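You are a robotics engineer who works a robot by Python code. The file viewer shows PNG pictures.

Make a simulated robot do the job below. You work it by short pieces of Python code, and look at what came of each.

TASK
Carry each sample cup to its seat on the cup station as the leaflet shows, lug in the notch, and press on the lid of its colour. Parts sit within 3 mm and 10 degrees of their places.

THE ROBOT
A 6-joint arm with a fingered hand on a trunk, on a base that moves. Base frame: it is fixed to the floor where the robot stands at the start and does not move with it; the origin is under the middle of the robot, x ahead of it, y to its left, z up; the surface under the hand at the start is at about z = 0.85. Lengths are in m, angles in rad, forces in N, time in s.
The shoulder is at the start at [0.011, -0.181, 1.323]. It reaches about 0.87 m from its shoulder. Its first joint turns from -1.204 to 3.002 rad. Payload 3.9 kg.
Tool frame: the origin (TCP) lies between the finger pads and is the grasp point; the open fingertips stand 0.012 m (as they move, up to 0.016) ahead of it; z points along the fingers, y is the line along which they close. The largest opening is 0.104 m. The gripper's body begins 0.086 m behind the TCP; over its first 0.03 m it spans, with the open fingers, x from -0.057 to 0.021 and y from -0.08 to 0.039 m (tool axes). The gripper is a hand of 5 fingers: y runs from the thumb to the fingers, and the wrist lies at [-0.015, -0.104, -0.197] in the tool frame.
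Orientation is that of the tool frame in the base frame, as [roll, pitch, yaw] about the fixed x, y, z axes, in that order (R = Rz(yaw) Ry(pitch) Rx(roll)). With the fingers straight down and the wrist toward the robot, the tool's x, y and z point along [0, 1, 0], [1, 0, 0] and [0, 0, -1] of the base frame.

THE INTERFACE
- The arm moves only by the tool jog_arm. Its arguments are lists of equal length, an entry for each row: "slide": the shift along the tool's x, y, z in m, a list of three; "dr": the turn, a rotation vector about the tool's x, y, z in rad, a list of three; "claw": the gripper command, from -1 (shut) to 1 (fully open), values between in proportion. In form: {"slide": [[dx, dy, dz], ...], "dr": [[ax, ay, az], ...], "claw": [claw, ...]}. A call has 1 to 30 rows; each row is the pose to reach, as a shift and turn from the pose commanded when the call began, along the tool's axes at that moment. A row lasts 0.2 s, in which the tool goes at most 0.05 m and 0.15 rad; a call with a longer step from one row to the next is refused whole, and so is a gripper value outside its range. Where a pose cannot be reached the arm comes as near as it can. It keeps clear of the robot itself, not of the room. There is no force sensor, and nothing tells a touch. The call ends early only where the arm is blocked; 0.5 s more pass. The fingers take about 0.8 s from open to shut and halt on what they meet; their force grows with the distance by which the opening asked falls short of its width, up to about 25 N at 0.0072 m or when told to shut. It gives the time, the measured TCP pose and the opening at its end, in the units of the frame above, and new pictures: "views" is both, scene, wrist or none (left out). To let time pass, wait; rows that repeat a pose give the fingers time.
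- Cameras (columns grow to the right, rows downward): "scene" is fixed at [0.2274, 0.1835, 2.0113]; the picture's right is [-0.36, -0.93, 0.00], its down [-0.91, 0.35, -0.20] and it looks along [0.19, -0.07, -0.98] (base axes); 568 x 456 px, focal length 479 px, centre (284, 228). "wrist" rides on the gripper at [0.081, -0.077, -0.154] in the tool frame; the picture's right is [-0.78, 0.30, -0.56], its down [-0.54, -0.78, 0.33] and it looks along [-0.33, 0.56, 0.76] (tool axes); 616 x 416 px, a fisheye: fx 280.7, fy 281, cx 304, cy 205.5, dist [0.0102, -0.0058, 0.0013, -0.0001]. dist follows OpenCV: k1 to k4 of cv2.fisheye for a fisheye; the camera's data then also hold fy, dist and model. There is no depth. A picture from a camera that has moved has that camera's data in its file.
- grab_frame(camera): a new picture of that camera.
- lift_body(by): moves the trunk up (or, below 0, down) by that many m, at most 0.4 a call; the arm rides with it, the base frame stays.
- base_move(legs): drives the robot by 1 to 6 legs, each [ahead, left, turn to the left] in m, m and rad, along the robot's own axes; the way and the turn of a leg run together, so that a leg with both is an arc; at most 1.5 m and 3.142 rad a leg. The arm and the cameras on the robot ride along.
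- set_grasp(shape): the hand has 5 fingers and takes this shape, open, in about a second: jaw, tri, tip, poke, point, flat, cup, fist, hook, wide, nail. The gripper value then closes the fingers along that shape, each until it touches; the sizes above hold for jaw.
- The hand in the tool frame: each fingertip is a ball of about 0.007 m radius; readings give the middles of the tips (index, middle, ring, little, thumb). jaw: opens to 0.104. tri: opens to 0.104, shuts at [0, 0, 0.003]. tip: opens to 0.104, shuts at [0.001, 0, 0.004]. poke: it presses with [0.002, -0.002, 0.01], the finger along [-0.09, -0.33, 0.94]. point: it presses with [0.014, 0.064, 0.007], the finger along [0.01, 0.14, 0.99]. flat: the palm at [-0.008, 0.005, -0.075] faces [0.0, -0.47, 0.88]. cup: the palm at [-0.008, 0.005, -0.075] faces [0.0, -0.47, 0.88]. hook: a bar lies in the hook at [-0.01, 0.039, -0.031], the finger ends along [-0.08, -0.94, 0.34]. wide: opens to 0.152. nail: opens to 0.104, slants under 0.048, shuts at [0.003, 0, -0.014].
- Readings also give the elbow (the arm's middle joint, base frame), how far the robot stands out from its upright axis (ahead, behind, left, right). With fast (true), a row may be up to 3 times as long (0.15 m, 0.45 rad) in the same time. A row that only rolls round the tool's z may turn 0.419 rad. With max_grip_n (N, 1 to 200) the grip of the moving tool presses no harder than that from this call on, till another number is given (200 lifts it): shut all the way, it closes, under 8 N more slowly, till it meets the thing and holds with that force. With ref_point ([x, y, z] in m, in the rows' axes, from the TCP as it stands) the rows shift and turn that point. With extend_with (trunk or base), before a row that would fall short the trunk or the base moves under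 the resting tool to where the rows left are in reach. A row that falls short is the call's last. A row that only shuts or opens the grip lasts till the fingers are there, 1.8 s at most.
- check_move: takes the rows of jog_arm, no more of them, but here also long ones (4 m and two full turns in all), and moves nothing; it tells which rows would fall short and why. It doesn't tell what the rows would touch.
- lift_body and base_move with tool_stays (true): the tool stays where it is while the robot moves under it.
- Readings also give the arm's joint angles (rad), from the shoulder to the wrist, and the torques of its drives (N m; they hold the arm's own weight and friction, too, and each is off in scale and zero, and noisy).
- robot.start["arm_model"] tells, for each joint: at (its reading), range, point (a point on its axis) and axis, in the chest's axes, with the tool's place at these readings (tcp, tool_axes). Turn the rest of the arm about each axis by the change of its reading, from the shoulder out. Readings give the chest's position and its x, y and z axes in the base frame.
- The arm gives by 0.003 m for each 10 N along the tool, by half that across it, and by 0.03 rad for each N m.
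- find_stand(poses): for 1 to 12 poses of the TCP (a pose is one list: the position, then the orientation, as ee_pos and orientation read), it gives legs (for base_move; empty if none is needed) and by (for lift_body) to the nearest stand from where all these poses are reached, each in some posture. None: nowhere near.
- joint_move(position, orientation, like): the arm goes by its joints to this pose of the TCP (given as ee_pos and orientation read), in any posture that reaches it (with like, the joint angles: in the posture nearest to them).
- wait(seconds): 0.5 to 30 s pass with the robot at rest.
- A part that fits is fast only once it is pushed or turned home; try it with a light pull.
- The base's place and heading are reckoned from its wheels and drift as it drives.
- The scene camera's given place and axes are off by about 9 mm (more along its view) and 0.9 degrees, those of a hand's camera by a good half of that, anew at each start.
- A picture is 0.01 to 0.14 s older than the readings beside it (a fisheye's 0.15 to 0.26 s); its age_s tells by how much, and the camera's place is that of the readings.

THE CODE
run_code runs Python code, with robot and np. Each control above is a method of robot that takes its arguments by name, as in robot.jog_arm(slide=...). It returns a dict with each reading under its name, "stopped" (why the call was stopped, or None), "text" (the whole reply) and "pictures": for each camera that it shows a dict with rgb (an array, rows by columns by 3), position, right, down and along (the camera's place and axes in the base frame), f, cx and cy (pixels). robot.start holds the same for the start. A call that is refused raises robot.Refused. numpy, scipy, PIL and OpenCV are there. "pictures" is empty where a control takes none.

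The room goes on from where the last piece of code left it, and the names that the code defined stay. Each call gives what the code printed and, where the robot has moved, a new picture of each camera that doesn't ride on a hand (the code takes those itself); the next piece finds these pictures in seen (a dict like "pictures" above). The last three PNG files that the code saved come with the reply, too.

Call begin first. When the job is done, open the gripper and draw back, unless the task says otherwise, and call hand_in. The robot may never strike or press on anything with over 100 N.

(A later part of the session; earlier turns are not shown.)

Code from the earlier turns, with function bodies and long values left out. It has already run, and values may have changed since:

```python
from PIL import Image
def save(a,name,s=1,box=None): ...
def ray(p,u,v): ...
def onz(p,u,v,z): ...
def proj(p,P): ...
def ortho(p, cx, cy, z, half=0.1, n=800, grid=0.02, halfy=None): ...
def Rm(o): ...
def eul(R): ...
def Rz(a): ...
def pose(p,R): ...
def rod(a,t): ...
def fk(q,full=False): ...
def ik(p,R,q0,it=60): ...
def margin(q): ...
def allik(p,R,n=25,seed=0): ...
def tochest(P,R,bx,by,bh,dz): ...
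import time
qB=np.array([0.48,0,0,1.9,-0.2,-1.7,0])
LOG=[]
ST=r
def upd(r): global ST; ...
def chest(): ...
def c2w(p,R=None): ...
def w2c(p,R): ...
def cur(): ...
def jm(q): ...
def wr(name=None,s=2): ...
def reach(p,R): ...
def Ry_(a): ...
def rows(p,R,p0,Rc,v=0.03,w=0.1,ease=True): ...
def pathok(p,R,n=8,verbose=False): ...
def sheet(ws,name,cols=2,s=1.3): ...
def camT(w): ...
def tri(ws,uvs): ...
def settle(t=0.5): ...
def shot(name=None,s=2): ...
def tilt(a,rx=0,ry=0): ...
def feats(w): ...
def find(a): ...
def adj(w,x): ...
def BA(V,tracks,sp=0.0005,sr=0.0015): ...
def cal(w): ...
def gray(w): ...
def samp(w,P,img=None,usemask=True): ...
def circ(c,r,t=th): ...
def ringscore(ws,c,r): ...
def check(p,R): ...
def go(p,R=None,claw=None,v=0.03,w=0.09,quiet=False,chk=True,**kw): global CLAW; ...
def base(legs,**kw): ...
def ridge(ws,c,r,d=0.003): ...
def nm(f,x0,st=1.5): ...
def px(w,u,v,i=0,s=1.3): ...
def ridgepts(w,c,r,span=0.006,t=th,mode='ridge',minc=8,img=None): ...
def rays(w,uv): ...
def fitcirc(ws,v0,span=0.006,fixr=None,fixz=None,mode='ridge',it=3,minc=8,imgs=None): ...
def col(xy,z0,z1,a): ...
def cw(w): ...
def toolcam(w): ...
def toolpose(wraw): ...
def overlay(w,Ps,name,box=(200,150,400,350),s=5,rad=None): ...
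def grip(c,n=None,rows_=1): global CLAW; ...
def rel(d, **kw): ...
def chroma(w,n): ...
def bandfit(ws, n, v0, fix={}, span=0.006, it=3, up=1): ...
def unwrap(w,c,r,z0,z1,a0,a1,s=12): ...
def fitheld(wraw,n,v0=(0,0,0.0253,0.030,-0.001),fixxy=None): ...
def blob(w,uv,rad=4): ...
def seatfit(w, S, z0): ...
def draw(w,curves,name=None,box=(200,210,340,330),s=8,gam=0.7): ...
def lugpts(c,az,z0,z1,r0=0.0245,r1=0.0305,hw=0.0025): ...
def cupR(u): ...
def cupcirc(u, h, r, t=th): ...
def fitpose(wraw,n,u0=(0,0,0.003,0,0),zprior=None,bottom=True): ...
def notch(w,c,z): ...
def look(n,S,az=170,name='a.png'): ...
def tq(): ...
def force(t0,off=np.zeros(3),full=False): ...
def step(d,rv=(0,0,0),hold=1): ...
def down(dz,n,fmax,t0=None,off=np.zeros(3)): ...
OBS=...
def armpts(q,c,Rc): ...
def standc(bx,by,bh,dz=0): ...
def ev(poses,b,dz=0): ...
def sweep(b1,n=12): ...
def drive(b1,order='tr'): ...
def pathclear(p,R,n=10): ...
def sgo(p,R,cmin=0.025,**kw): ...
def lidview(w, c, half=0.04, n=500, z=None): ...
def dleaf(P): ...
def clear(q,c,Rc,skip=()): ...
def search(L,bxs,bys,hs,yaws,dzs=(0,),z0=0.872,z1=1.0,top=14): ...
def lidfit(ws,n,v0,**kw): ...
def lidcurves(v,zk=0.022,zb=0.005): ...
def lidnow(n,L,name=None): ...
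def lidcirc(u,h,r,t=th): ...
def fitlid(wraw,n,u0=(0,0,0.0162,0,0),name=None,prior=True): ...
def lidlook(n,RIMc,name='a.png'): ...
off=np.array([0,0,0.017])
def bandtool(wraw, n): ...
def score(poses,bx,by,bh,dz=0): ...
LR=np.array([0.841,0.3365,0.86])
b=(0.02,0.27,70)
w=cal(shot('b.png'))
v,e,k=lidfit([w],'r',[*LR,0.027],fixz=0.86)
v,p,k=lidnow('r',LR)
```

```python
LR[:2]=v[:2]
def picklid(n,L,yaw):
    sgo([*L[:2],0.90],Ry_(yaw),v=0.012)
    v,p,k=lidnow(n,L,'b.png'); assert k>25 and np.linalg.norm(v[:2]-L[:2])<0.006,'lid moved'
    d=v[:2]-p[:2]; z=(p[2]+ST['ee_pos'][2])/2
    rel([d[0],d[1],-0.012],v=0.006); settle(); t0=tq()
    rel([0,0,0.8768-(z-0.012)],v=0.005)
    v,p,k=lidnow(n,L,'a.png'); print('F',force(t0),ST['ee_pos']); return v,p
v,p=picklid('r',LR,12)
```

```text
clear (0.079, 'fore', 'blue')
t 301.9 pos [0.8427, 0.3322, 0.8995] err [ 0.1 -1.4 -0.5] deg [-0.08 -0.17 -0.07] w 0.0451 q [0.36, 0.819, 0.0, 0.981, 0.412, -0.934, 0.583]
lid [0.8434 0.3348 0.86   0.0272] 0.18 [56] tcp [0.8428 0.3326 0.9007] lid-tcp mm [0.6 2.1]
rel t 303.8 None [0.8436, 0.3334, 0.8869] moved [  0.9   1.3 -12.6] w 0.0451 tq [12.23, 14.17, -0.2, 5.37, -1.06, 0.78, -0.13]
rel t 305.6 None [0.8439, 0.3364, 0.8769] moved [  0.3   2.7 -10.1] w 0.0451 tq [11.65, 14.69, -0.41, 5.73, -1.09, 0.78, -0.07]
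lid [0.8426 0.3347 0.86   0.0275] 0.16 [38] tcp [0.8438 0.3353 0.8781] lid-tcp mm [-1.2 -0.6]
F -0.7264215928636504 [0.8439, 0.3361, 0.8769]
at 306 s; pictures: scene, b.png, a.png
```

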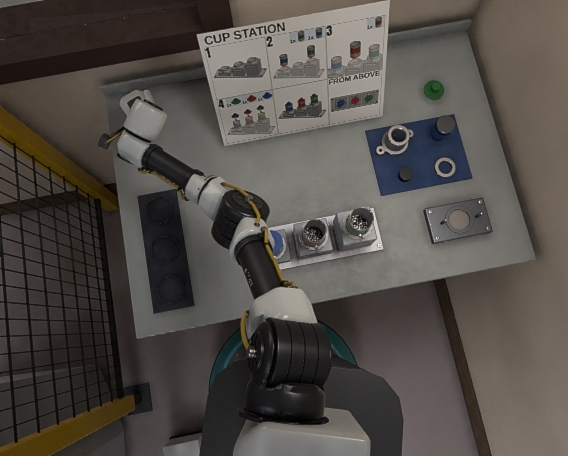

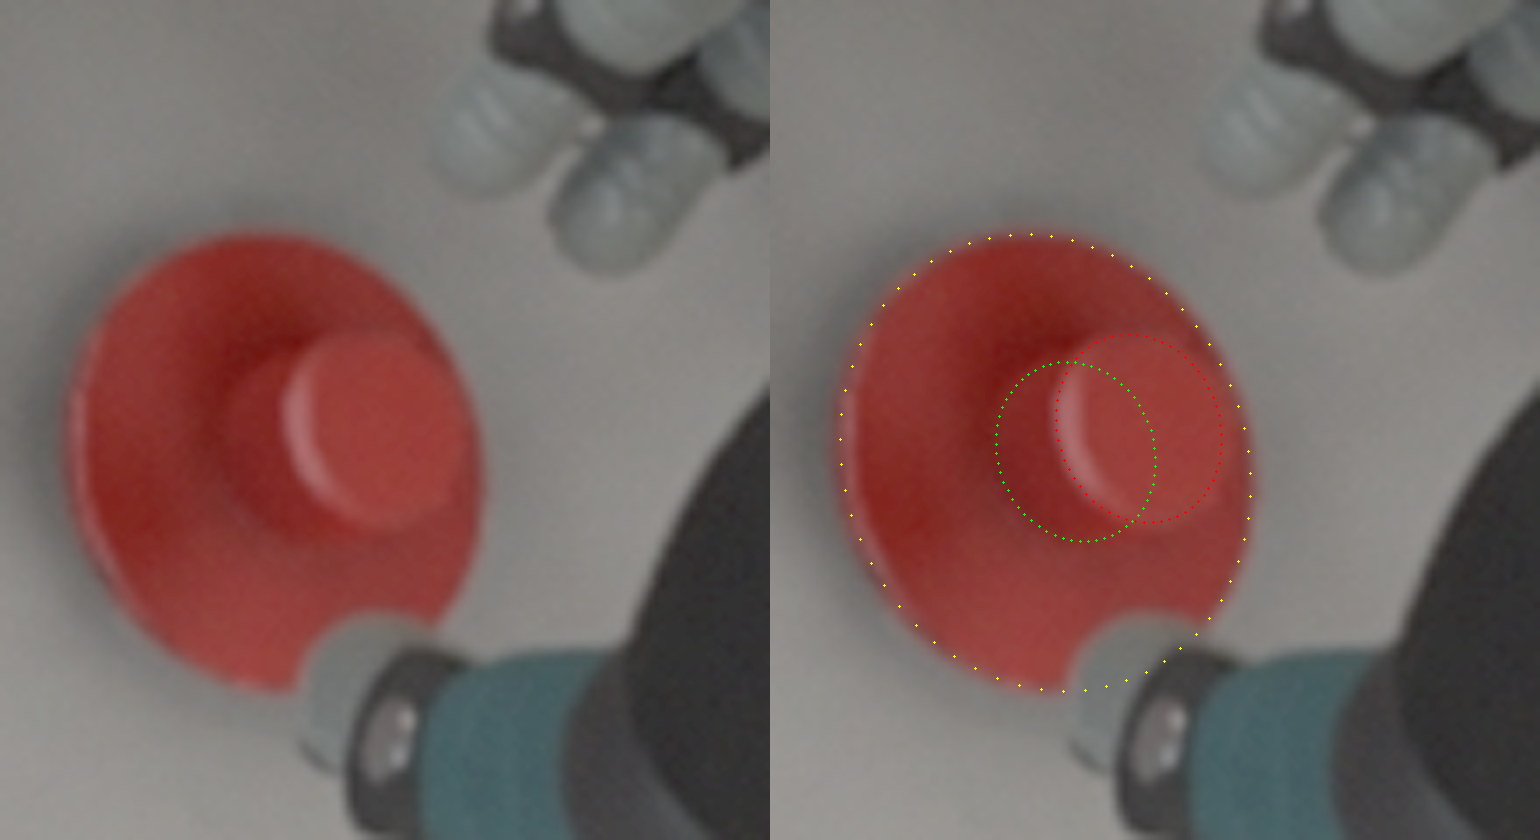

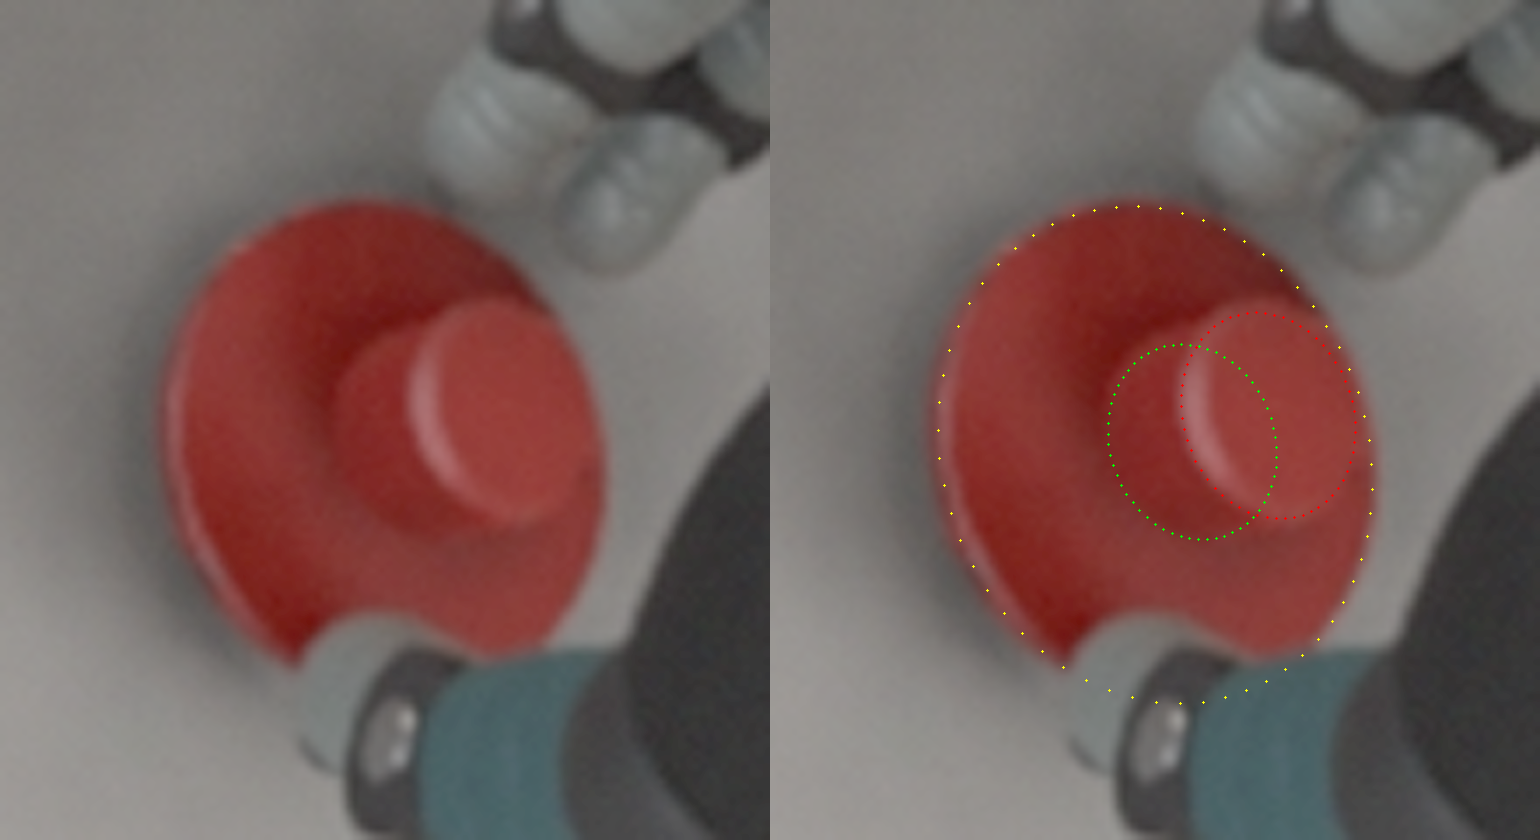

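```python
def closelid(n):
    wpre=shot()
    grip(cw(0.03)); grip(-1,10); wg=shot()
    rel([0,0,0.03],v=0.008); wl=shot(); print(ST['fingertips'])
    b=(235,195,345,315); ims=[]
    for w_ in (wpre,wg,wl):
        u=fitlid(w_,n); ims.append(draw(toolcam(w_),[(lidcirc(u,0,0.027),(255,255,0)),(lidcirc(u,0.019,0.0105),(255,255,255)),(lidcirc(u,0.005,0.0105),(0,255,255))],box=b,s=5,gam=0.6))
    Image.fromarray(np.hstack(ims)).save('a.png')
step([-0.001,-0.0004,-0.0003],hold=2)
closelid('r')
```

```text
grip 308.2 None w 0.0301 [[0.0089, 0.021, 0.0033], [-0.0094, 0.0225, 0.0037], [-0.0247, -0.0064, -0.0548], [-0.0365, -0.0076, -0.0619], [-0.0002, -0.023, 0.0029]] [0.8424, 0.3352, 0.8757]
grip 309.8 None w 0.0153 [[0.0088, 0.0134, 0.0039], [-0.0083, 0.0134, 0.0048], [-0.0244, -0.0069, -0.0608], [-0.0357, -0.0073, -0.0658], [-0.0003, -0.015, 0.0029]] [0.8425, 0.3351, 0.8758]
rel t 311.9 None [0.8405, 0.3337, 0.9064] moved [-1.8 -1.5 30.7] w 0.0139 tq [12.04, 15.61, 0.19, 5.2, -0.94, 0.72, -0.21]
[[0.0088, 0.0134, 0.0039], [-0.0079, 0.0138, 0.004], [-0.0255, -0.0047, -0.0658], [-0.037, -0.0055, -0.0701], [-0.0003, -0.015, 0.0029]]
lid in tool [ 0.3  1.  17.3] lean [-1.  3.] 46 0.13
lid in tool [ 0.2  0.3 17.6] lean [-1.2  1. ] 46 0.14
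lid in tool [ 0.3  0.4 18.1] lean [-2.5  1. ] 48 0.02
at 312 s; pictures: scene, a.png
```

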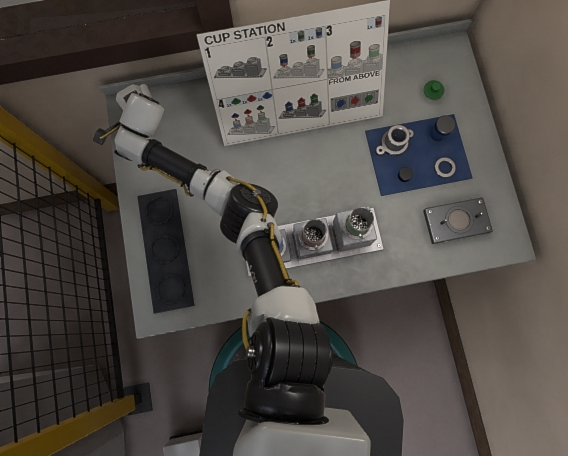

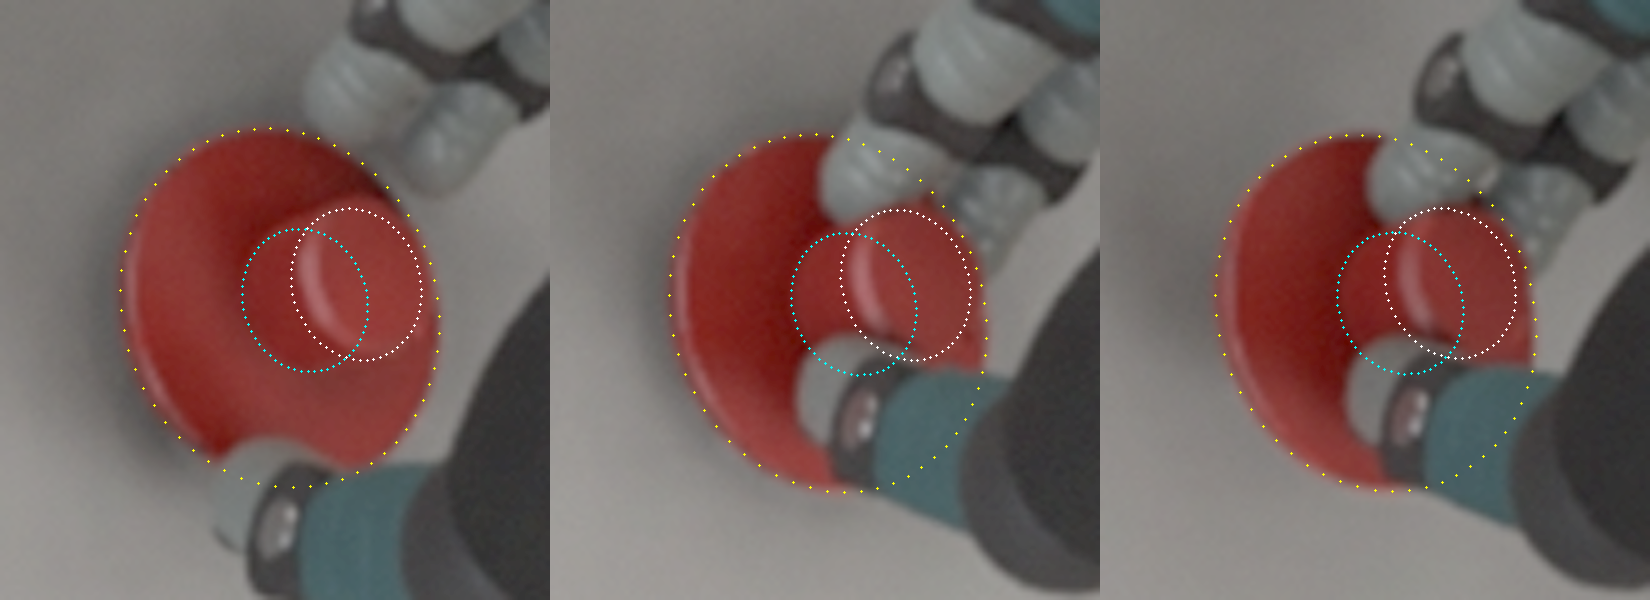

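```python
sgo([0.82,0.40,0.96],Ry_(15),v=0.025)
sgo([0.72,0.50,1.02],Ry_(35),v=0.025)
sgo([0.57,0.54,1.09],Ry_(42),v=0.025)
b=(-0.14,0.25,17); print(ev(col([0.404,0.045],1.0,1.09,5),b),sweep(b))
drive(b,'tr')
sgo([0.45,0.035,1.075],Ry_(5),v=0.02)
w=cal(shot('a.png')); v,e,k=fitcirc([w],[0.404,0.045,0.9867,0.0249],fixz=0.9867); print(v,e,k); print(fitcirc([w],v,fixr=0.0249)); RR=v[:3].copy()
u=fitlid(LOG[-1],'r')
```

```text
clear (0.078, 'upper', 'blue')
t 314.0 pos [0.8215, 0.4015, 0.9587] err [ 1.5  1.5 -1.3] deg [ 0.05  0.05 -0.15] w 0.0139 q [0.464, 0.764, 0.0, 1.136, 0.332, -1.145, 0.581]
clear (0.066, 'upper', 'blue')
t 316.6 pos [0.7191, 0.4995, 1.0212] err [-0.9 -0.5  1.2] deg [ 0.26 -0.07  0.02] w 0.0139 q [0.456, 0.665, 0.0, 1.541, 0.384, -1.405, 0.417]
clear (0.052, 'upper', 'blue')
t 319.2 pos [0.5708, 0.539, 1.0896] err [ 0.8 -1.  -0.4] deg [-0.06 -0.1   0.07] w 0.0139 q [0.48, 0.389, 0.0, 1.981, 0.18, -1.84, 0.384]
(0.23, (0.071, 'palm', 'green')) ((0.053, 'fore', 'blue'), array([0.441, 0.056, 1.095]))
base [-0.1411, 0.25, 0.291] None [0.4367, 0.048, 1.0902] [0.547, 0.315, 0.29, 0.424]
clear (0.138, 'palm', 'green')
t 324.5 pos [0.4514, 0.036, 1.0741] err [ 1.4  1.  -0.9] deg [ 0.22  0.11 -0.  ] w 0.0137 q [0.438, 0.515, 0.0, 1.937, 0.387, -1.712, 0.33]
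[0.40340856 0.04412627 0.9867     0.02506315] 0.34 [60]
(array([0.40298681, 0.04482894, 0.98930928, 0.02489999]), np.float64(0.35), [59])
lid in tool [ 0.3  0.4 17.6] lean [-1.   1.1] 46 0.1
at 325 s; pictures: scene, a.png
```

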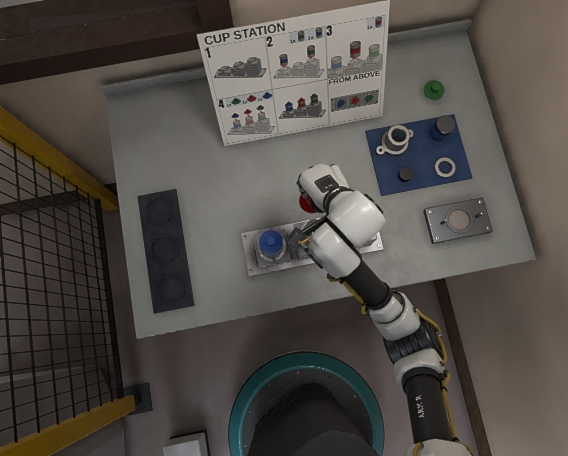

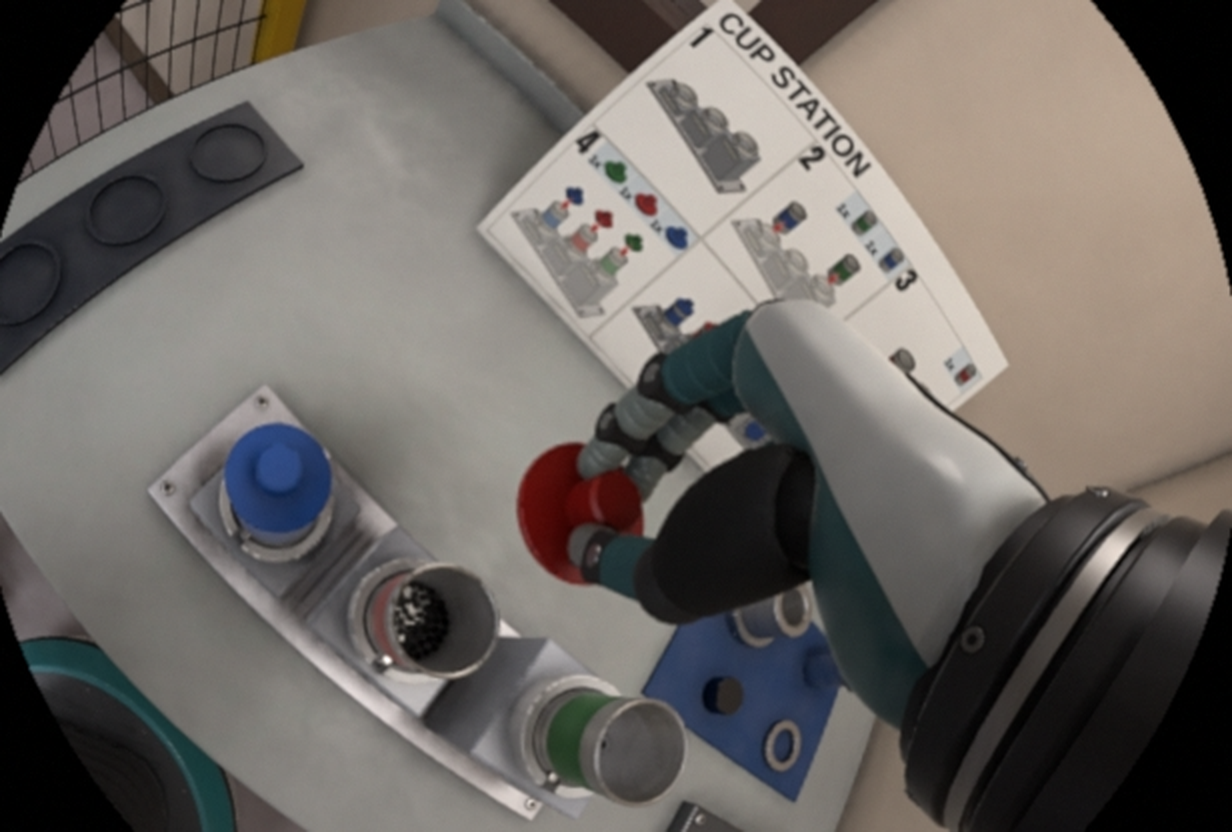

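```python
RR[:2]=[0.4033,0.0443]
sgo([RR[0]-0.0004,RR[1],1.05],Ry_(5),v=0.015)
c,lc=lidlook('r',RR,'b.png')
d=c-lc[:2]; rel([d[0]*0.8,d[1]*0.8,-0.022],v=0.008)
c,lc=lidlook('r',RR)
```

```text
clear (0.117, 'palm', 'green')
t 326.7 pos [0.4003, 0.0425, 1.0515] err [-2.6 -1.8  1.5] deg [-0.28 -0.12 -0.  ] w 0.0137 q [0.253, 0.539, 0.0, 2.126, 0.372, -1.703, 0.421]
lid in tool [-0.   0.7 18. ] lean [-3.8  2.7] 47 0.14
tcp [0.4015 0.0442 1.0515] ee [0.4004, 0.0424, 1.0515] lid [0.4022 0.0441 1.0335] rim [0.4026 0.0461] 39 rim-lid [0.4 1.9] prior-lid [1.1 0.2] band [0.3 1.4] tilt [ 0.1 -0.3]
rel t 328.9 None [0.4032, 0.0446, 1.028] moved [  2.8   2.2 -23.5] w 0.0137 tq [11.17, 7.16, -0.57, 5.82, -0.86, 0.67, -0.18]
lid in tool [ 0.   0.7 18.4] lean [-2.4  2.9] 47 0.15
tcp [0.4031 0.0437 1.0298] ee [0.4032, 0.0447, 1.0282] lid [0.4038 0.0437 1.0114] rim [0.4028 0.0436] 35 rim-lid [-1.  -0.1] prior-lid [-0.5  0.6] band [-0.8 -0.3] tilt [ 0.1 -0.3]
at 329 s; pictures: scene, b.png, a.png
```

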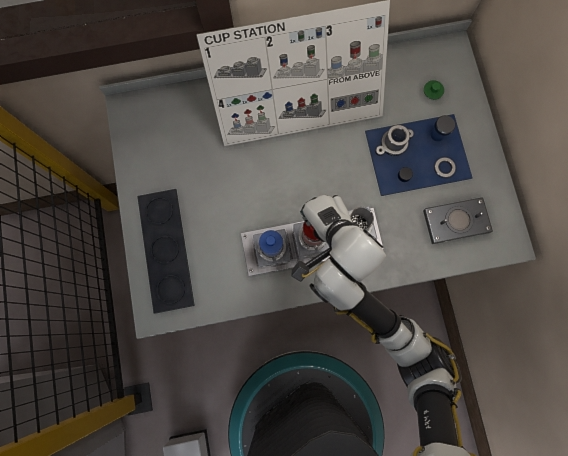

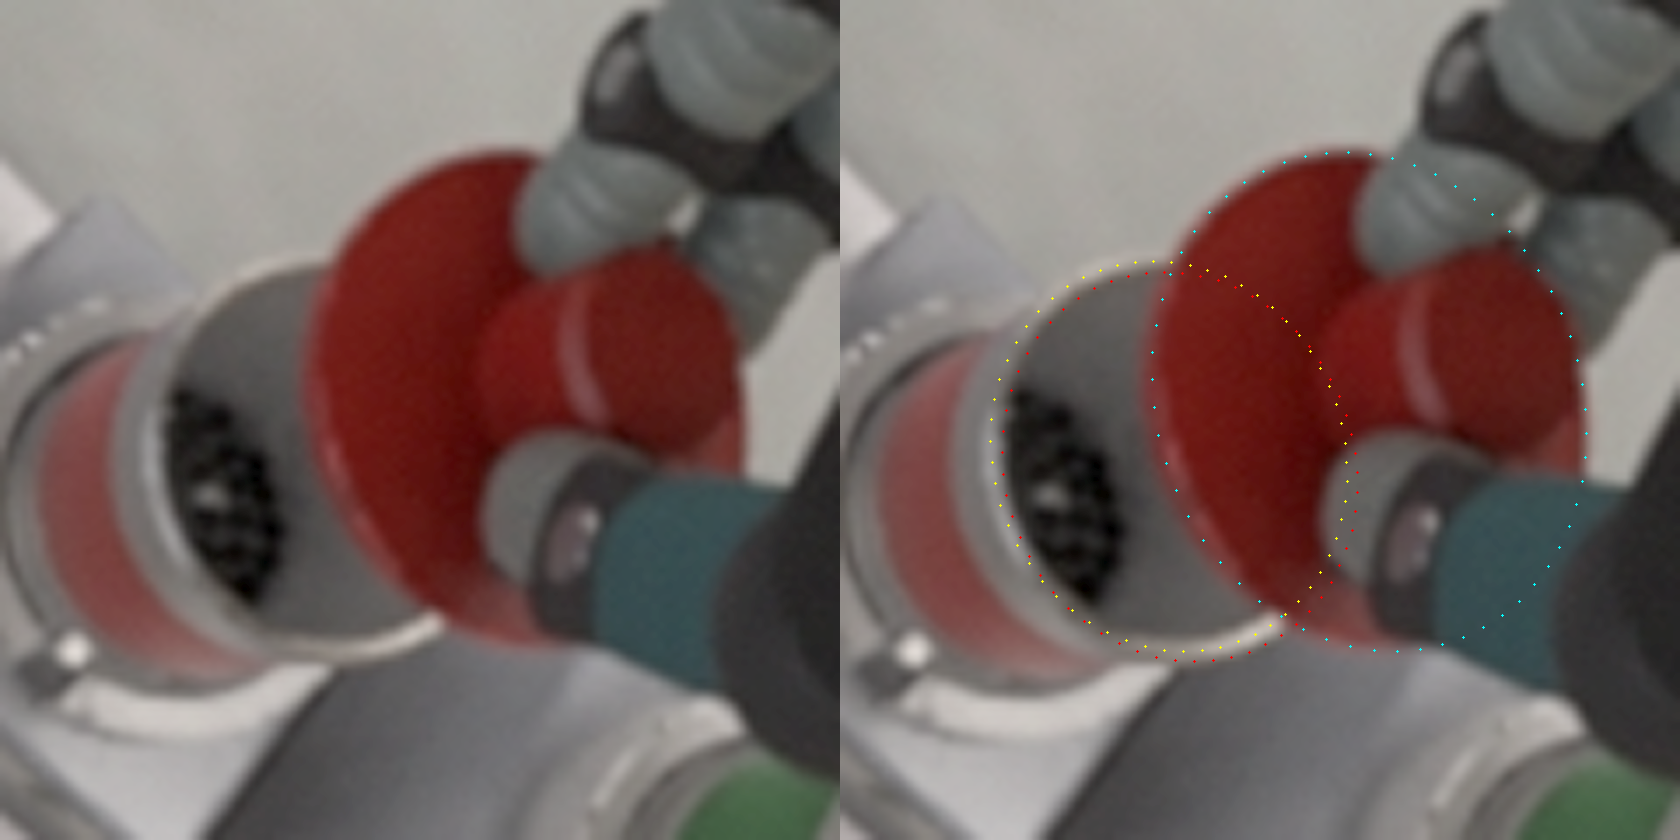

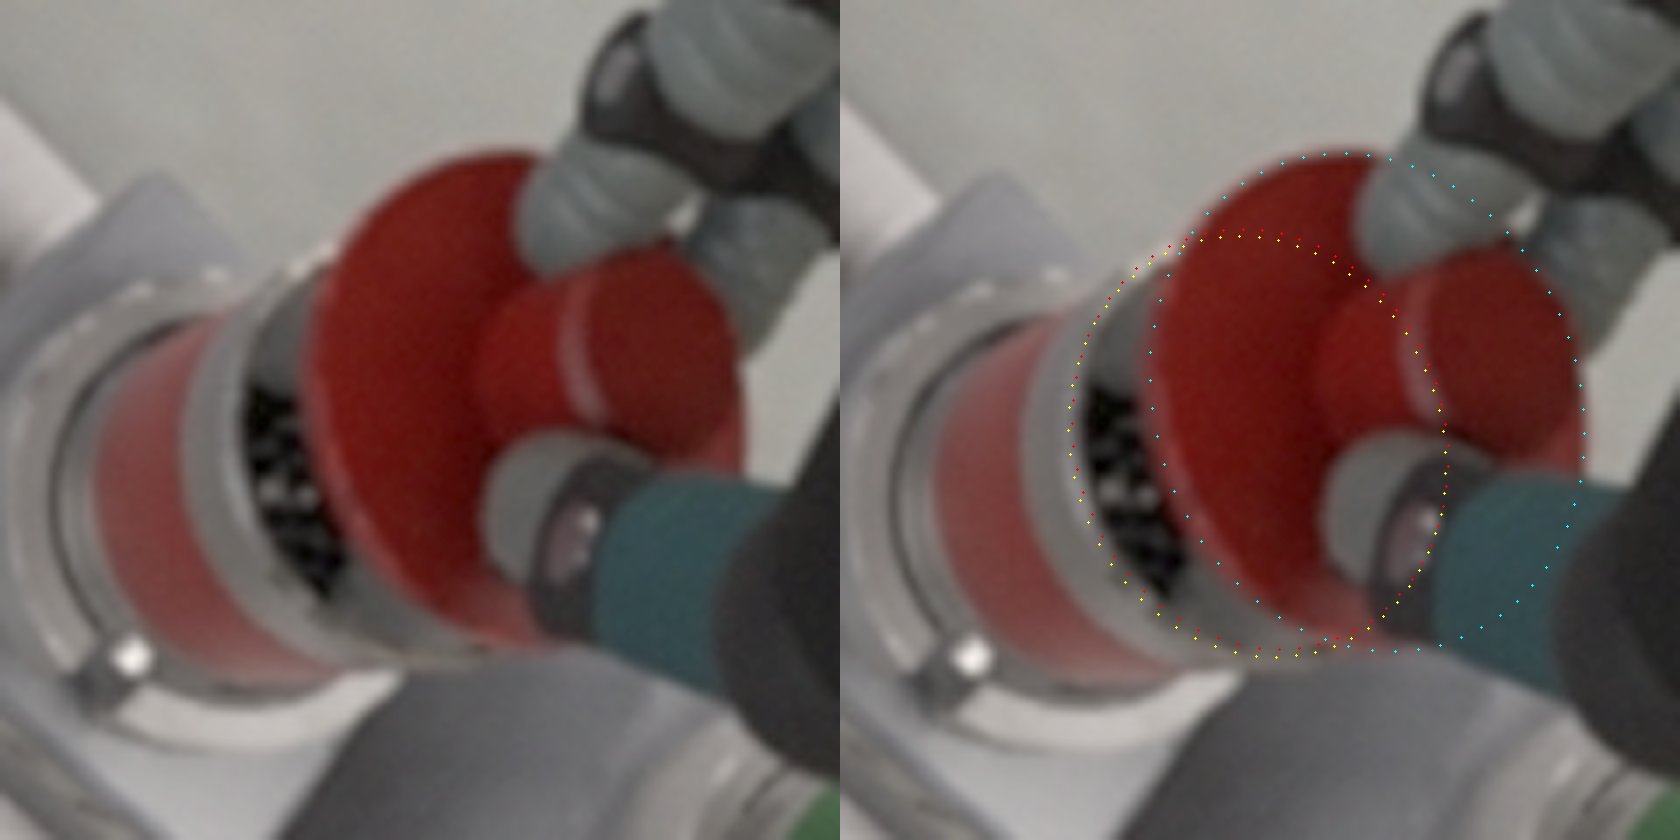

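```python
rel([-0.0007,-0.0001,-0.010],v=0.005)
c,lc=lidlook('r',RR,'b.png')
t0=tq(); n_=0; ims=[]; b=(215,200,335,320); got=False
for i in range(26):
    r=step([0,0,-0.0015],hold=2); f=force(t0,off); n_+=1
    print(i,r['ee_pos'],'Fz %.1f'%f,force(t0,off,True).round(1),'w',r['width'])
    if f>4 and not got: got=True; ims.append(draw(shot(),[],box=b,s=7)); zc=r['ee_pos'][2]; assert zc<1.011,'early contact'
    if f>21 or r['stopped']: break
ims.append(draw(shot(),[],box=b,s=7)); Image.fromarray(np.hstack(ims)).save('a.png')
```

```text
rel t 330.7 None [0.4027, 0.0444, 1.0199] moved [-0.5 -0.3 -8.3] w 0.0137 tq [10.26, 7.01, -0.35, 5.51, -0.99, 0.88, -0.17]
lid in tool [ 0.   0.7 18.4] lean [-2.3  3.4] 47 0.15
tcp [0.4018 0.0442 1.0196] ee [0.4027, 0.0445, 1.0199] lid [0.4026 0.0442 1.0013] rim [0.4012 0.0442] 29 rim-lid [-1.4 -0. ] prior-lid [0.7 0.1] band None tilt [ 0.2 -0.3]
0 [0.4016, 0.0459, 1.0155] Fz 0.2 [ 0.7  0.4 -0.5] w 0.0137
1 [0.4032, 0.0465, 1.0165] Fz 0.4 [-0.7  0.3  1.1] w 0.0137
2 [0.4012, 0.0474, 1.0147] Fz 0.1 [-1.5  0.4  1.7] w 0.0137
3 [0.4025, 0.0459, 1.0133] Fz 0.7 [-1.8  0.6  2.7] w 0.0137
4 [0.4013, 0.0447, 1.0111] Fz 0.3 [-1.2  0.6  1.6] w 0.0137
5 [0.4025, 0.0454, 1.0096] Fz 0.1 [-0.5 -0.2  0.5] w 0.0137
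6 [0.4023, 0.0454, 1.0081] Fz -0.1 [-0.4 -0.2  0.3] w 0.0137
7 [0.4035, 0.0457, 1.0053] Fz -0.3 [-1.  -0.3  0.7] w 0.0137
8 [0.4033, 0.0457, 1.005] Fz 1.0 [-1.  -0.5  2. ] w 0.0137
9 [0.4027, 0.045, 1.0054] Fz 4.5 [-0.6 -1.4  4.9] w 0.0137
10 [0.4024, 0.0447, 1.005] Fz 7.4 [-1.2 -1.9  8.4] w 0.0138
11 [0.4031, 0.045, 1.0056] Fz 9.5 [-0.6 -1.6  9.9] w 0.0138
12 [0.4031, 0.045, 1.0054] Fz 10.6 [-1.4 -0.9 11.9] w 0.0138
13 [0.4031, 0.045, 1.0051] Fz 12.7 [-2.2 -0.9 14.9] w 0.0138
14 [0.4027, 0.045, 1.0054] Fz 13.1 [-2.  -1.2 15. ] w 0.0139
15 [0.4028, 0.045, 1.0049] Fz 14.4 [-3.5 -0.6 17.9] w 0.014
16 [0.4015, 0.0453, 1.005] Fz 16.2 [-3.7 -1.1 19.9] w 0.014
17 [0.4014, 0.0452, 1.0049] Fz 18.3 [-3.4 -0.8 21.7] w 0.0144
18 [0.4012, 0.0452, 1.0048] Fz 21.3 [-4.3 -0.7 25.7] w 0.0146
at 343 s; pictures: scene, b.png, a.png
```

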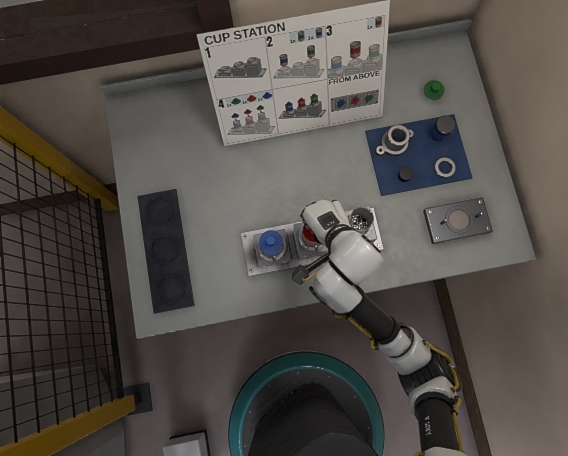

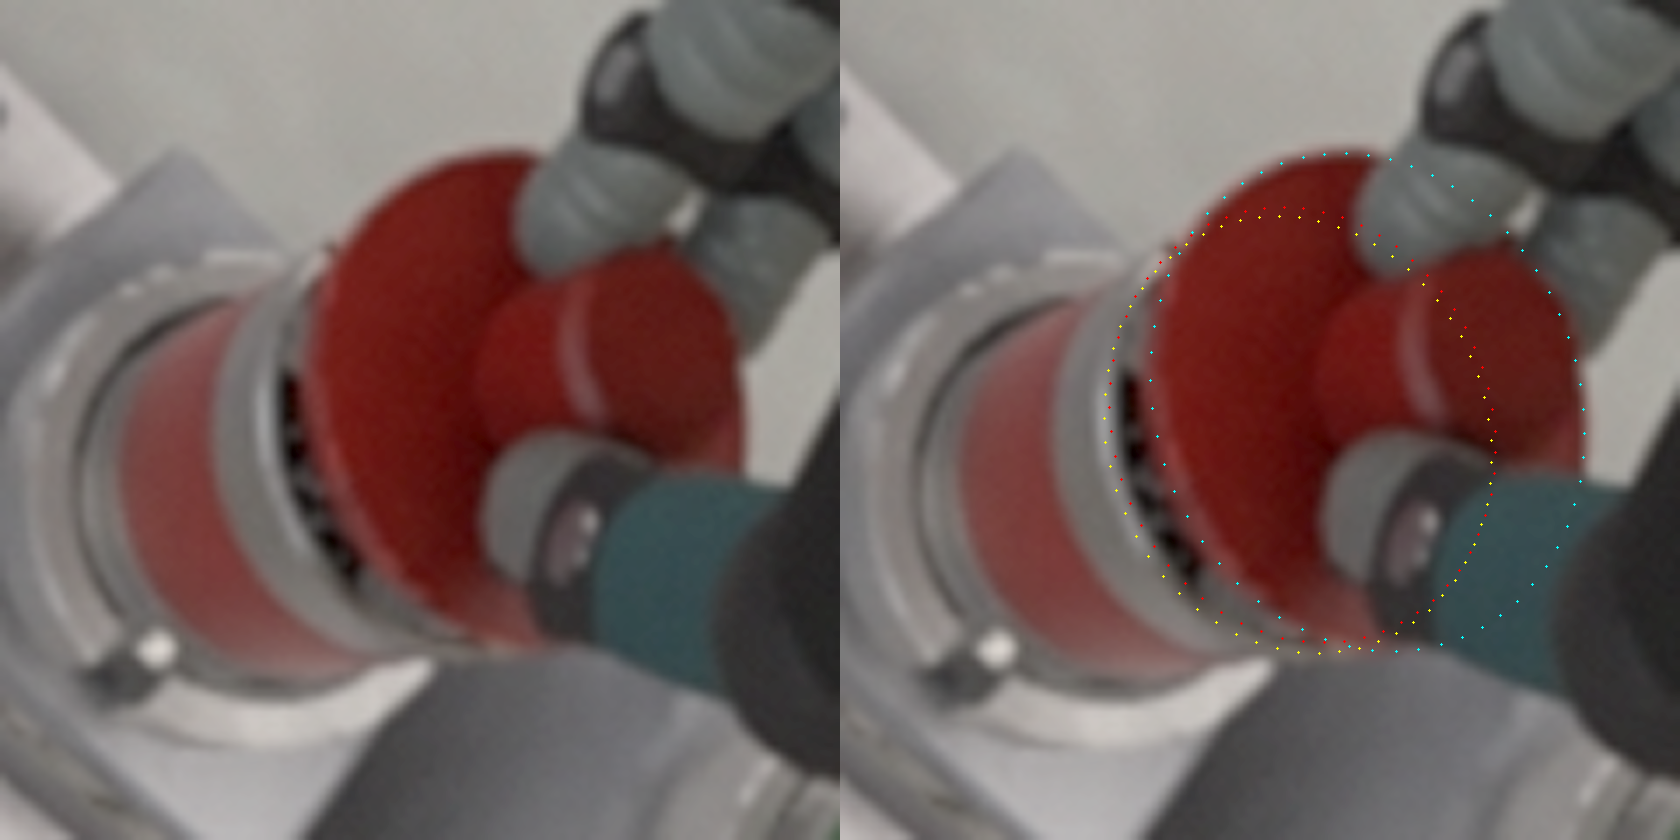

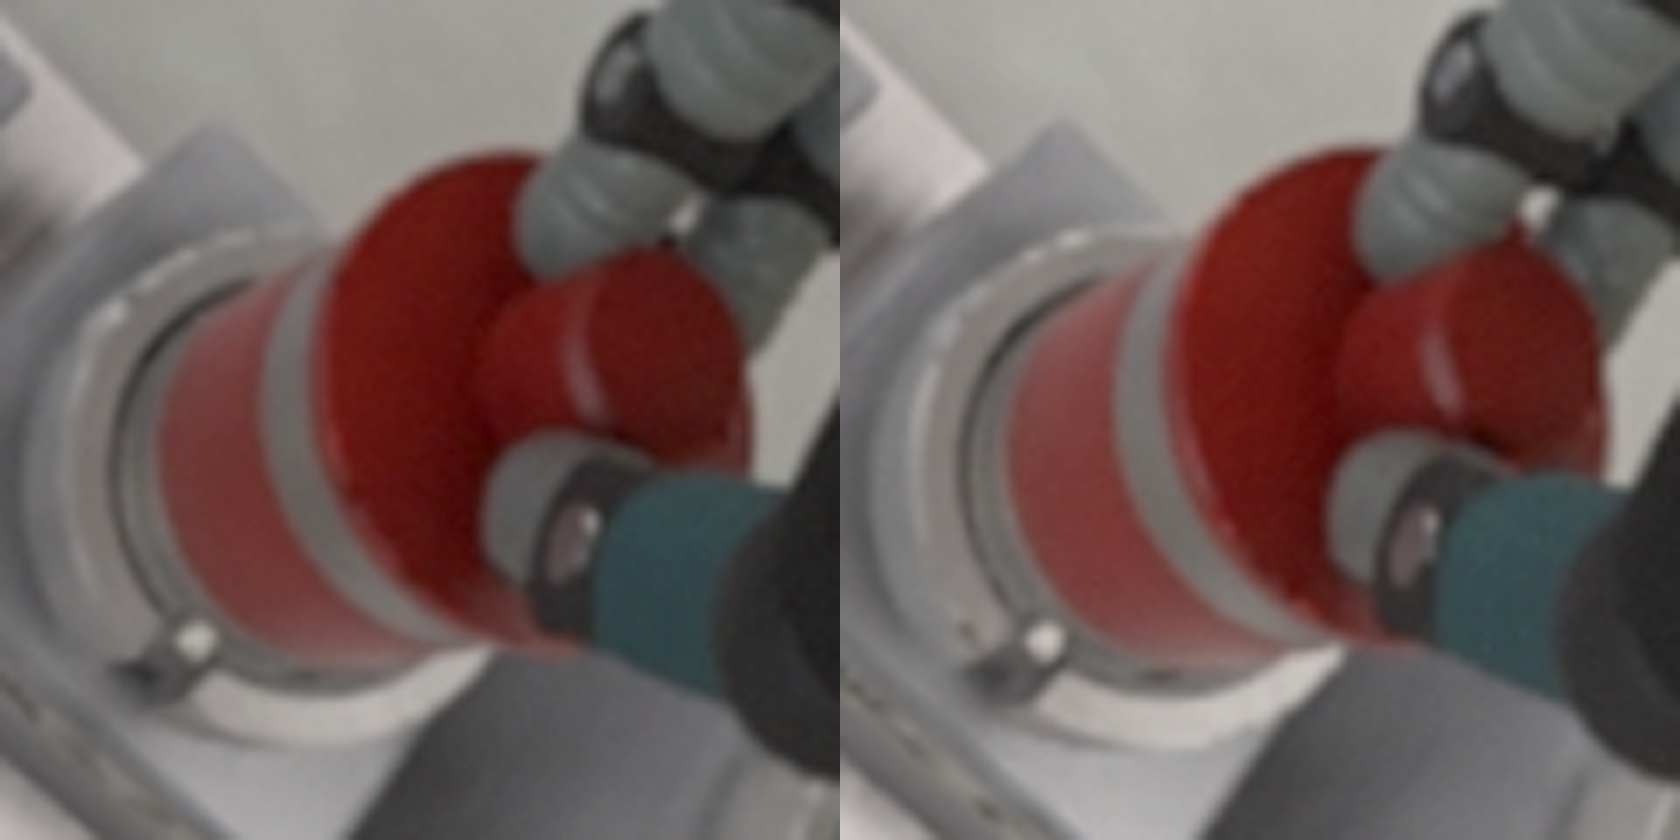

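```python
def pulltest(zc):
    ims=[]; b=(215,200,335,320)
    for i in range(14):
        f=force(t0,off); d=0.005 if f>9 else 0.002
        r=step([0,0,d],hold=3); f=force(t0,off)
        print(i,r['ee_pos'],'Fz %.1f'%f,'w',r['width'])
        if f<1 and not ims: ims.append(draw(shot(),[],box=b,s=7))
        if r['ee_pos'][2]>zc+0.0045 or f<-6: break
    ims.append(draw(shot(),[],box=b,s=7)); Image.fromarray(np.hstack(ims)).save('a.png')
pulltest(1.005)
```

```text
0 [0.4014, 0.0452, 1.0048] Fz 13.4 w 0.0147
1 [0.4018, 0.0452, 1.0052] Fz 5.5 w 0.0145
2 [0.4016, 0.0451, 1.0054] Fz 4.6 w 0.0144
3 [0.4024, 0.0451, 1.0037] Fz 2.0 w 0.0143
4 [0.4024, 0.0451, 1.0042] Fz -2.2 w 0.014
5 [0.4017, 0.0463, 1.0055] Fz -1.9 w 0.0139
6 [0.4025, 0.0458, 1.0085] Fz -2.1 w 0.0139
7 [0.4018, 0.0447, 1.011] Fz -2.3 w 0.0139
at 350 s; pictures: scene, a.png
```

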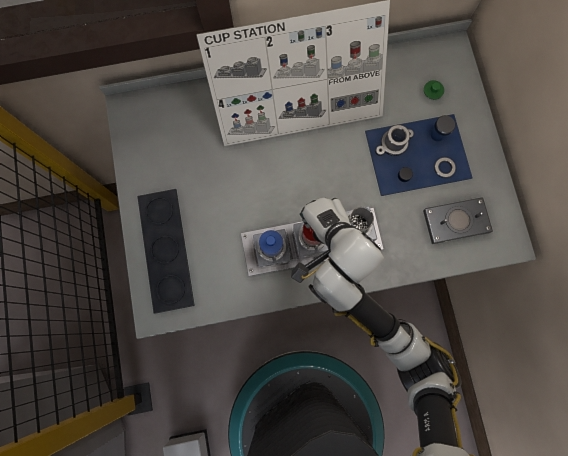

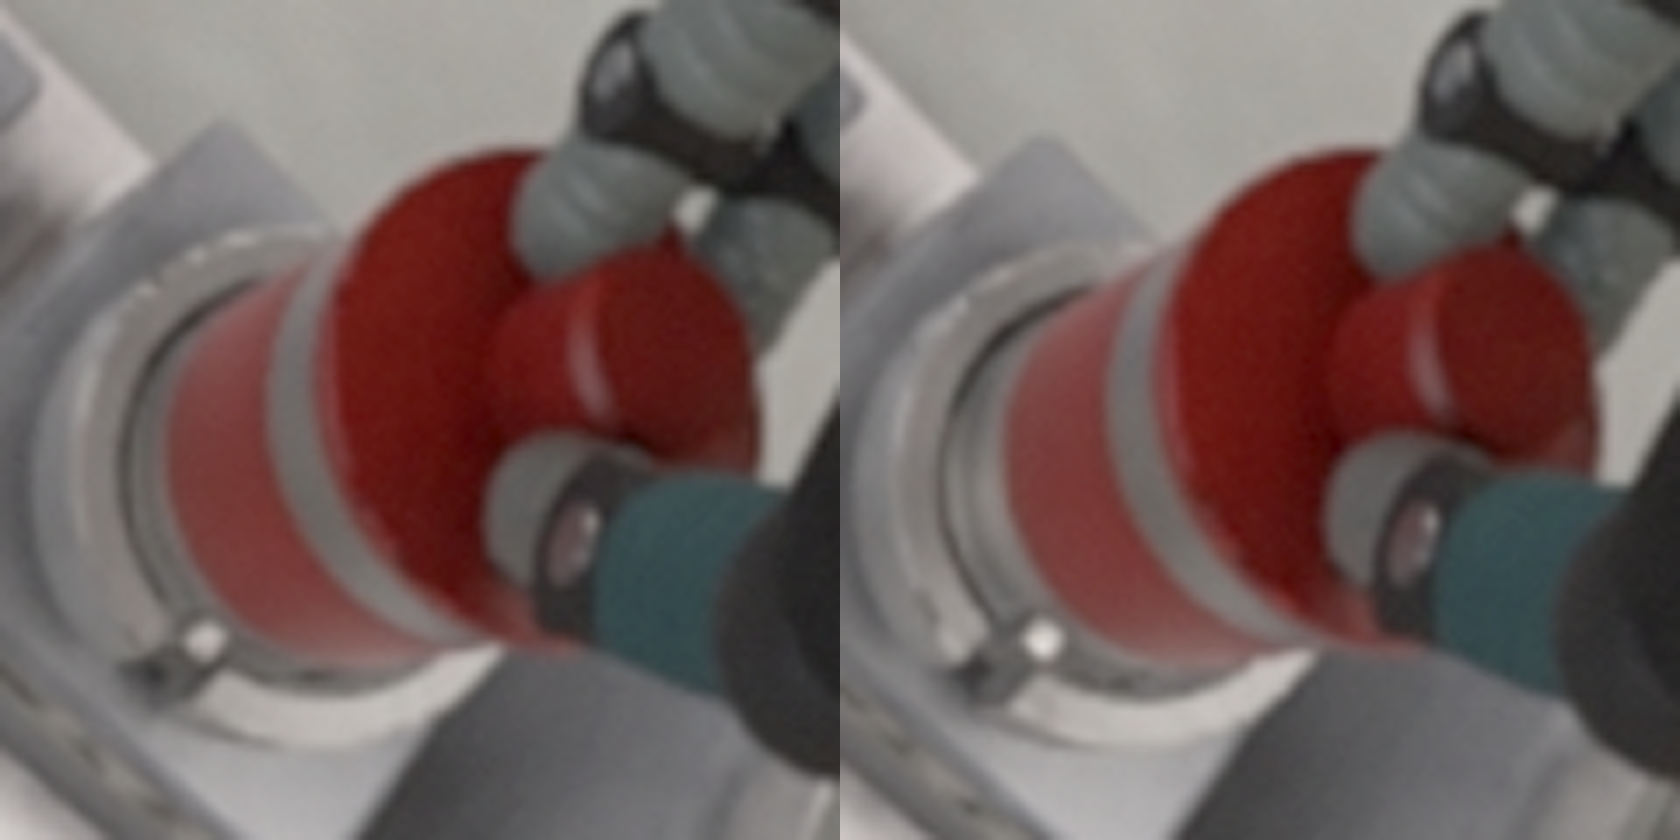

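```python
def setdown():
    down(0.002,12,9,t0=t0,off=off)
    for i in range(4):
        if force(t0,off)<4: break
        step([0,0,0.003],hold=3)
    print(force(t0,off),ST['ee_pos'])
    grip(cw(0.028)); grip(cw(0.045))
    rel([0,0,0.075],v=0.015)
setdown()
OBS['red']=(0.403,0.045,1.011,0.028)
w=cal(shot('a.png')); print(lidfit([w],'r',[0.403,0.045,0.99,0.027],fixr=0.027))
LG=np.array([0.652,-0.395,0.86])
t=time.time()
o3=search(LG,(-0.1,-0.05,0.0),(-0.08,-0.02,0.05,0.12),range(-30,31,10),(-40,-20,0,20,40),z0=0.875,z1=0.98,top=16); print(time.time()-t)
```

```text
0 [0.4016, 0.0449, 1.0095] Fz -2.4 [-1.3  0.1 -1.1] w 0.0139
1 [0.4028, 0.0456, 1.0071] Fz -1.8 [-2.   0.4  0.3] w 0.0139
2 [0.4034, 0.0456, 1.0047] Fz -1.2 [-0.4 -0.2 -0.8] w 0.0139
3 [0.4033, 0.0456, 1.0045] Fz -0.0 [-1.  -0.1  1. ] w 0.0139
4 [0.4025, 0.0441, 1.0044] Fz 2.9 [-2.2 -0.9  5. ] w 0.014
5 [0.4022, 0.0438, 1.004] Fz 4.8 [-1.5 -1.5  6.2] w 0.0141
6 [0.4015, 0.0453, 1.0035] Fz 7.3 [-2.8 -0.8 10.2] w 0.014
7 [0.4014, 0.0455, 1.0034] Fz 9.7 [-1.9 -1.6 11.4] w 0.014
1.6341507096176846 [0.4018, 0.0452, 1.0039]
grip 356.4 None w 0.0323 [[0.0077, 0.0212, 0.004], [-0.0089, 0.0215, 0.0033], [-0.0255, -0.0066, -0.0568], [-0.0361, -0.0079, -0.0621], [-0.0001, -0.0234, 0.0019]] [0.4025, 0.0457, 1.0023]
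grip 357.7 None w 0.0436 [[0.0076, 0.029, 0.0048], [-0.0091, 0.0272, 0.004], [-0.0249, -0.0072, -0.0549], [-0.0361, -0.0079, -0.0621], [-0.0005, -0.0314, 0.0031]] [0.4023, 0.0453, 1.0022]
rel t 359.6 None [0.4018, 0.0443, 1.0769] moved [-0.5 -1.  74.7] w 0.0445 tq [12.21, 7.3, -0.15, 4.14, -0.93, 0.71, -0.18]
(array([0.40106765, 0.04443812, 0.99000984, 0.027     ]), np.float64(0.16), [60])
(0.048, (-0.05, -0.08, 10), 0, 0, (0.28, (0.048, 'palm', 'post')))
(0.048, (-0.05, -0.02, 20), 0, 0, (0.42, (0.048, 'palm', 'post')))
(0.048, (0.0, -0.08, 0), 0, 0, (0.26, (0.048, 'palm', 'post')))
(0.048, (0.0, -0.02, 0), 0, 0, (0.29, (0.048, 'palm', 'post')))
(0.048, (0.0, -0.02, 10), 0, 0, (0.57, (0.048, 'palm', 'post')))
(0.048, (0.0, 0.05, 10), 0, 0, (0.33, (0.048, 'palm', 'post')))
(0.044, (0.0, -0.08, 10), 0, 0, (0.47, (0.044, 'upper', 'wall')))
(0.043, (-0.05, -0.08, 10), -20, 0, (0.27, (0.043, 'palm', 'post')))
(0.043, (-0.05, -0.08, 20), -20, 0, (0.57, (0.043, 'palm', 'post')))
(0.043, (-0.05, -0.02, 20), -20, 0, (0.45, (0.043, 'palm', 'post')))
(0.043, (0.0, -0.08, 0), -20, 0, (0.19, (0.043, 'palm', 'post')))
(0.043, (0.0, -0.08, 10), -20, 0, (0.39, (0.043, 'palm', 'post')))
(0.043, (0.0, -0.02, 0), -20, 0, (0.29, (0.043, 'palm', 'post')))
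(0.043, (0.0, -0.02, 10), -20, 0, (0.5, (0.043, 'palm', 'post')))
(0.043, (0.0, 0.05, 10), -20, 0, (0.42, (0.043, 'palm', 'post')))
(0.042, (-0.05, -0.08, 20), -40, 0, (0.45, (0.042, 'palm', 'post')))
6.653568506240845
at 360 s; pictures: scene, a.png
```

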